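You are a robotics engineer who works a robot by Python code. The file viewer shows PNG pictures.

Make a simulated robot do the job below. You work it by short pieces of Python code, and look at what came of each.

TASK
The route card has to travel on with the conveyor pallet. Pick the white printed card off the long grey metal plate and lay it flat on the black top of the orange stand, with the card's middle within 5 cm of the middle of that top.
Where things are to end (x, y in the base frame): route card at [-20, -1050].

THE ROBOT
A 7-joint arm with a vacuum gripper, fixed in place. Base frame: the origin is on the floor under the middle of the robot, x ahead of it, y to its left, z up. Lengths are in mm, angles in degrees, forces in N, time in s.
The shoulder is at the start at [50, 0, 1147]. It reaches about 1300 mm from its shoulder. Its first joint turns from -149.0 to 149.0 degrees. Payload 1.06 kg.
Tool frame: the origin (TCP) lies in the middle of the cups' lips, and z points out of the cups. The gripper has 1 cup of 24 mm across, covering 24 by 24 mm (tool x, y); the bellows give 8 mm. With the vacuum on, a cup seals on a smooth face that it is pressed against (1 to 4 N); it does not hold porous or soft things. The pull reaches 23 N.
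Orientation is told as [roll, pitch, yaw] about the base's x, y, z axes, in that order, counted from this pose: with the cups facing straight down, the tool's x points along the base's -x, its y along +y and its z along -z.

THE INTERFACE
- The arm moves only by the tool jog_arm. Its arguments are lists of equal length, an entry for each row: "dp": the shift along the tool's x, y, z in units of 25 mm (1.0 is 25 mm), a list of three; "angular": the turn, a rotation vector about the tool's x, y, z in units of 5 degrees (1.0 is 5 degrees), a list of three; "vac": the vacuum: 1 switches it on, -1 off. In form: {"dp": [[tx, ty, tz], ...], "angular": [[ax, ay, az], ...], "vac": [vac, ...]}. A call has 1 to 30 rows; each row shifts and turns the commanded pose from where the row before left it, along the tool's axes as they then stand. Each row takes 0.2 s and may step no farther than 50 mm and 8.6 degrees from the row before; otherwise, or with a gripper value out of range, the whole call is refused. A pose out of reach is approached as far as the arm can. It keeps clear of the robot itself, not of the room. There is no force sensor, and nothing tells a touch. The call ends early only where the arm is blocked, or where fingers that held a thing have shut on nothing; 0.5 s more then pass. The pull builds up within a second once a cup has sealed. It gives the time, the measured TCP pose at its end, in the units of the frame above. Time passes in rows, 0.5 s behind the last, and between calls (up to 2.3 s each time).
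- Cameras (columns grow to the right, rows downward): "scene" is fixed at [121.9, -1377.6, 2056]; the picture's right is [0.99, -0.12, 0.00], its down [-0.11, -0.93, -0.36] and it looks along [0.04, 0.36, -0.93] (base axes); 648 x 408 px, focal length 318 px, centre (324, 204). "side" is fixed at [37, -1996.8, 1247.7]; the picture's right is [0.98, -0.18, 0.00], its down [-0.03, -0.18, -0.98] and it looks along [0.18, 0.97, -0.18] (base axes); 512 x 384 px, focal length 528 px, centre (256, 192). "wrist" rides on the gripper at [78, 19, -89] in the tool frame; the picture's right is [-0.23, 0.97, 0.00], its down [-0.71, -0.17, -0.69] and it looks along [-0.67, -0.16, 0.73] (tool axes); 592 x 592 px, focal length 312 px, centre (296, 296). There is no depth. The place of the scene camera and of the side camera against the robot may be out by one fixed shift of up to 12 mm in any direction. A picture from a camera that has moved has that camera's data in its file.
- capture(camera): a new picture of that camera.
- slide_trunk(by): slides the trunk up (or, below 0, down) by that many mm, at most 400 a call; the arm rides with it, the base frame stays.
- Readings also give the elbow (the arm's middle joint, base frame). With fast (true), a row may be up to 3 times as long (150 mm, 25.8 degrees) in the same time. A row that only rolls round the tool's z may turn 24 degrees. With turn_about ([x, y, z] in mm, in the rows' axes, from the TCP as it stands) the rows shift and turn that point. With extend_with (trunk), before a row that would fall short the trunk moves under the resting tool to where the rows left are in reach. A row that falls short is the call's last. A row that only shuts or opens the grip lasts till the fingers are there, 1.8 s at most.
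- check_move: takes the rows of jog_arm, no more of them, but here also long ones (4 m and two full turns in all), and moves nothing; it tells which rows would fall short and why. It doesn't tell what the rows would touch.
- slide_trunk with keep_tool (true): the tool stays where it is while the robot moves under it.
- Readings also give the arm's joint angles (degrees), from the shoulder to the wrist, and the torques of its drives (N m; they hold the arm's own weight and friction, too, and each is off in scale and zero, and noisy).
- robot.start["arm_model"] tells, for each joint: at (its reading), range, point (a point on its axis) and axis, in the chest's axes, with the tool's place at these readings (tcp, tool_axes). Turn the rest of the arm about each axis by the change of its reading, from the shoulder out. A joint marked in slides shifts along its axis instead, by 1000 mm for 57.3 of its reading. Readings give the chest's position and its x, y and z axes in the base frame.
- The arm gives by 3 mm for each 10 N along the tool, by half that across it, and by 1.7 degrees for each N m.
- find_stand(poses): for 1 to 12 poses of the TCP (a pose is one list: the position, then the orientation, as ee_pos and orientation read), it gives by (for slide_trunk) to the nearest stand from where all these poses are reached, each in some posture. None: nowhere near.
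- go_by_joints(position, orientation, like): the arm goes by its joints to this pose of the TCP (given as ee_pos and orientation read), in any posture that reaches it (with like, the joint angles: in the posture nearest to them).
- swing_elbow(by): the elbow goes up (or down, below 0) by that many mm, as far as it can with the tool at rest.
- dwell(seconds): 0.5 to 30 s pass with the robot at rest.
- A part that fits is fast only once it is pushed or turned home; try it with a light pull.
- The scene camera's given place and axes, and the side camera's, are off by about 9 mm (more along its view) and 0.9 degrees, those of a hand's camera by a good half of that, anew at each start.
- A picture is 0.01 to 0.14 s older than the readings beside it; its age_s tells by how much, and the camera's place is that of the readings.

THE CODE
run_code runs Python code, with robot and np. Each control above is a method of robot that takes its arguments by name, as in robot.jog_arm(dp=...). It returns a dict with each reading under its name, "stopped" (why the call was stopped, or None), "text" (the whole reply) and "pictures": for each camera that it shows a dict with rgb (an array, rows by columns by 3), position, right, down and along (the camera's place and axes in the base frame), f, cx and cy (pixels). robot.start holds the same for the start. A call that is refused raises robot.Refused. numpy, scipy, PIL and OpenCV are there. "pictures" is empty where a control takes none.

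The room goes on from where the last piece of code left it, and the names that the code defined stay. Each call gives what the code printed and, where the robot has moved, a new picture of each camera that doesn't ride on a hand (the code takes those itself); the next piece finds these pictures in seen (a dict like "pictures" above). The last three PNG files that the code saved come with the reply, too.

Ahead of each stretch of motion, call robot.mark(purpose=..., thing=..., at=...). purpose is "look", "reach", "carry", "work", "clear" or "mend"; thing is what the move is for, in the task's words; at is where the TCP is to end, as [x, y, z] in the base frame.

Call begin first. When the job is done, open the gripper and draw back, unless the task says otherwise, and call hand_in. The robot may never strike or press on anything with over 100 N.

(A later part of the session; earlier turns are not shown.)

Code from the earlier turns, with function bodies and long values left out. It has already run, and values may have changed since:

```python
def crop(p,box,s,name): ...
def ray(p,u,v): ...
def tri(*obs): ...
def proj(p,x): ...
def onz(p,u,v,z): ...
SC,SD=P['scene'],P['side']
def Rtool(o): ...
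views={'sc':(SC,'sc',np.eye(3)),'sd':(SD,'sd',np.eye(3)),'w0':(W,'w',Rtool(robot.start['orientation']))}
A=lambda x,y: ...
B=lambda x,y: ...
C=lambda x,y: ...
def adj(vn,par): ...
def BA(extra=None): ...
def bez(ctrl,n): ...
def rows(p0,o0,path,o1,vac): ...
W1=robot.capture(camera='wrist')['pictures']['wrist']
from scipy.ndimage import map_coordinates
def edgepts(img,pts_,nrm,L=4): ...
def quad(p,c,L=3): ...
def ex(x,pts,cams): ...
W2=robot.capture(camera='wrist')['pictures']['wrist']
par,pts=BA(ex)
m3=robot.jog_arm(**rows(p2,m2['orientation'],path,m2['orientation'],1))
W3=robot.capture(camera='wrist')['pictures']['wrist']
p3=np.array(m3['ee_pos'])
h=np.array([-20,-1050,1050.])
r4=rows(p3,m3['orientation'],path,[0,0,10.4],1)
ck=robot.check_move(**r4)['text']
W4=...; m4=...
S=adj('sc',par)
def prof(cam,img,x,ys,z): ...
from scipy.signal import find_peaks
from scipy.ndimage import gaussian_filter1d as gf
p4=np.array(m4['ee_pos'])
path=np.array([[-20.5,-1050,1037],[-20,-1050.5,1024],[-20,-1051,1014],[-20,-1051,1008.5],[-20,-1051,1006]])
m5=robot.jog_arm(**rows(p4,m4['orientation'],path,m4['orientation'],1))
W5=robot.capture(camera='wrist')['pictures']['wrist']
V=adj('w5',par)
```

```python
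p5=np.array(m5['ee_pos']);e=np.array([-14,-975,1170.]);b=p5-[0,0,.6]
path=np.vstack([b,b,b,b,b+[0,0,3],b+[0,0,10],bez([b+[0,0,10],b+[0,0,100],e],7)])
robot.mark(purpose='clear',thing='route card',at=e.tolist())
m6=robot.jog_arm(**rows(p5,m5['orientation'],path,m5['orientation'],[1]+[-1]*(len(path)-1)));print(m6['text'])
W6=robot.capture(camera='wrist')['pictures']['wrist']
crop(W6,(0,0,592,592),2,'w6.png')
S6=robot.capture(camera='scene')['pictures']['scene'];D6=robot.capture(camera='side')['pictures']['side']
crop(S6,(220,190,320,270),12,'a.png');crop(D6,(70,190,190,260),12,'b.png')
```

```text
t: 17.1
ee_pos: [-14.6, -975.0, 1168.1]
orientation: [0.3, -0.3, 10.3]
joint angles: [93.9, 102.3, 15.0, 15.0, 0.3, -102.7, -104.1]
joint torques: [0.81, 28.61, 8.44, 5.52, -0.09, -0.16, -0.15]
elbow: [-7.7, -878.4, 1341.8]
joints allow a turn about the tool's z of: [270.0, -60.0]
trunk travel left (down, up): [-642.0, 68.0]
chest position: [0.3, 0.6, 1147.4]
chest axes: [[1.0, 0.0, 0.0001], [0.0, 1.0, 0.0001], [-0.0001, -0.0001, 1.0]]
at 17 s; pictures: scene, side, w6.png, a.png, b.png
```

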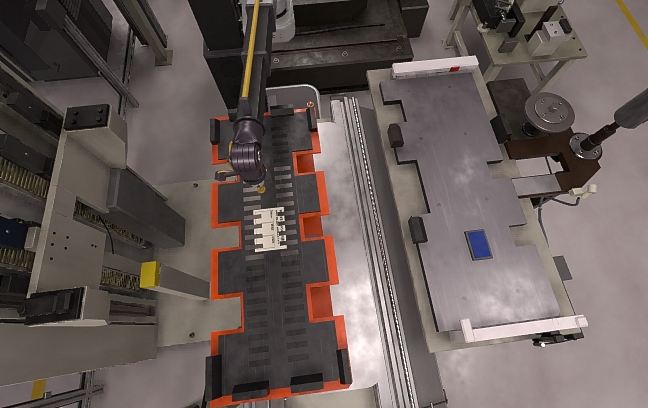

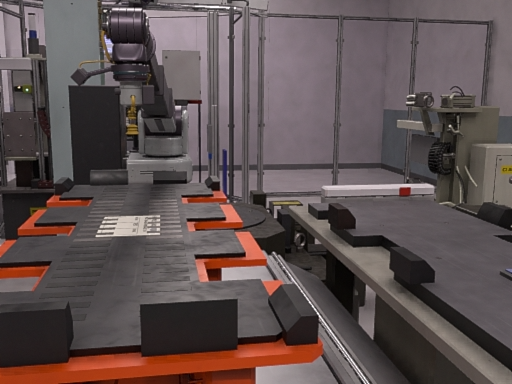

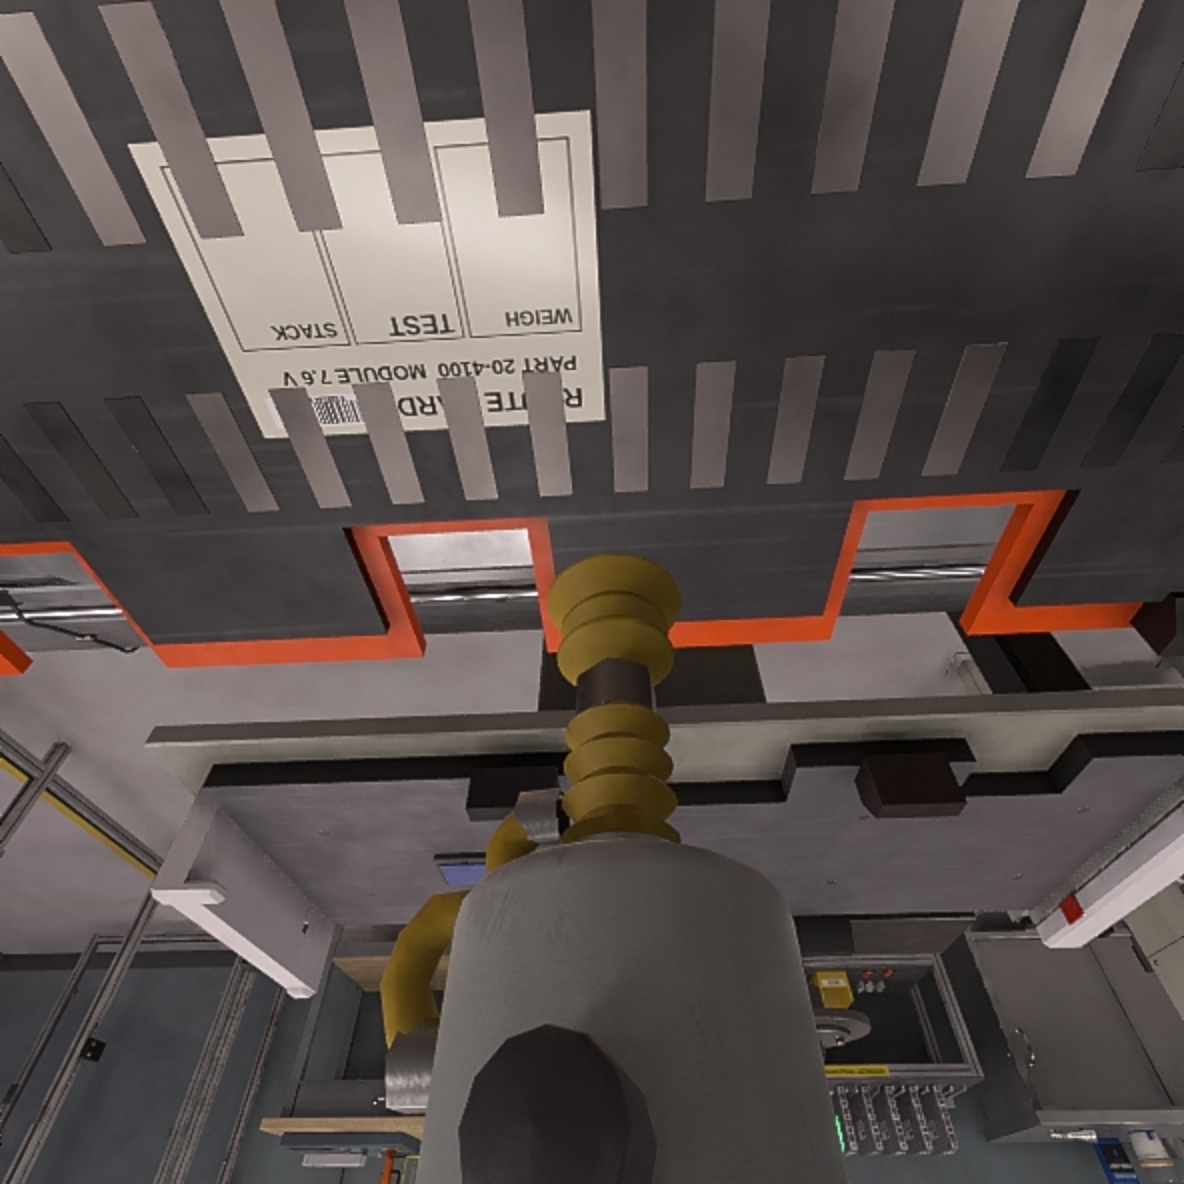

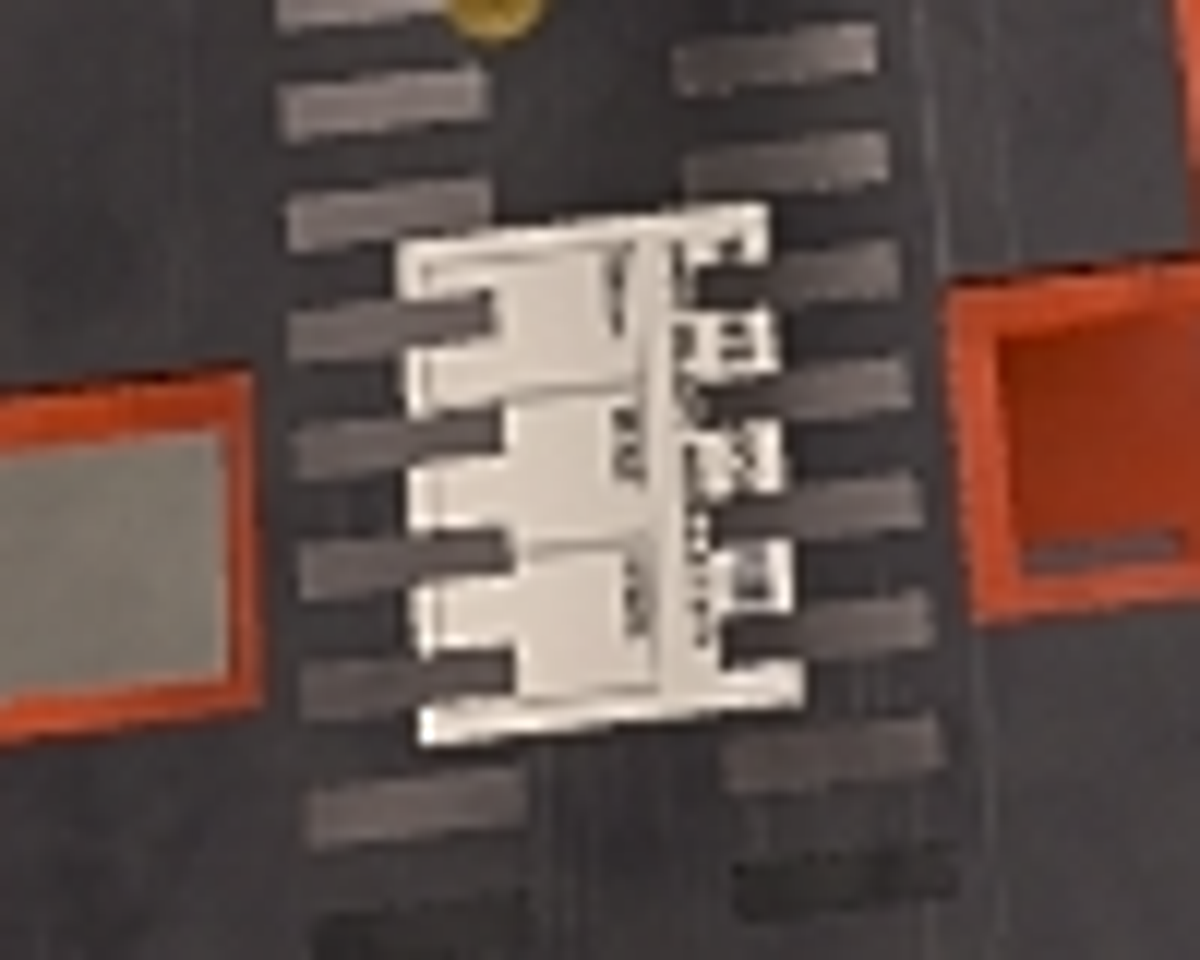

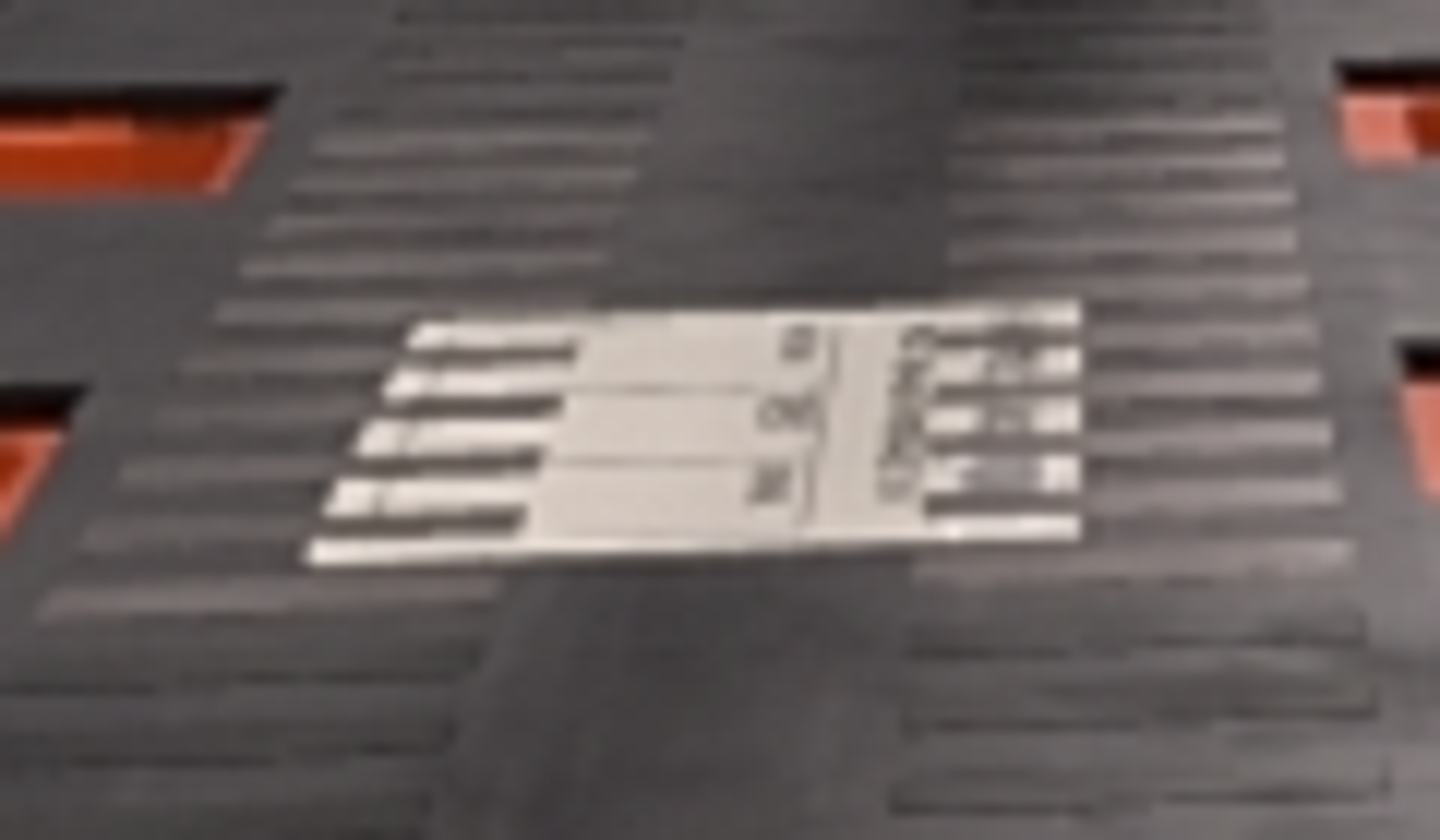

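```python
views['w6']=(W6,'w',Rtool(m6['orientation']));V=adj('w6',par);S=adj('sc',par);D=adj('sd',par)
F=[tri((V,a[0]/2,a[1]/2),(S,220+b[0]/12,190+b[1]/12),(D,70+c[0]/12,190+c[1]/12)) for a,b,c in [((590,110),(395,242),(415,322)),((606,420),(768,202),(1082,298)),((263,438),(806,700),(1082,540)),((128,144),(420,746),(298,567))]]
print(F,np.mean([f[0] for f in F],0))
```

```text
[(array([ -71.7, -977.2, 1010.6]), [1.4, 1.2, 1.0]), (array([  34.3, -977.2, 1010.5]), [0.8, 1.6, 1.1]), (array([   33.8, -1125.3,  1009.8]), [1.0, 1.4, 0.8]), (array([  -72.2, -1124.6,  1009.8]), [1.2, 0.6, 1.6])] [  -18.95  -1051.075  1010.175]
at 17 s; pictures: none, as the robot has not moved
```

Request:
hand_in()

```text
Handed in.
```

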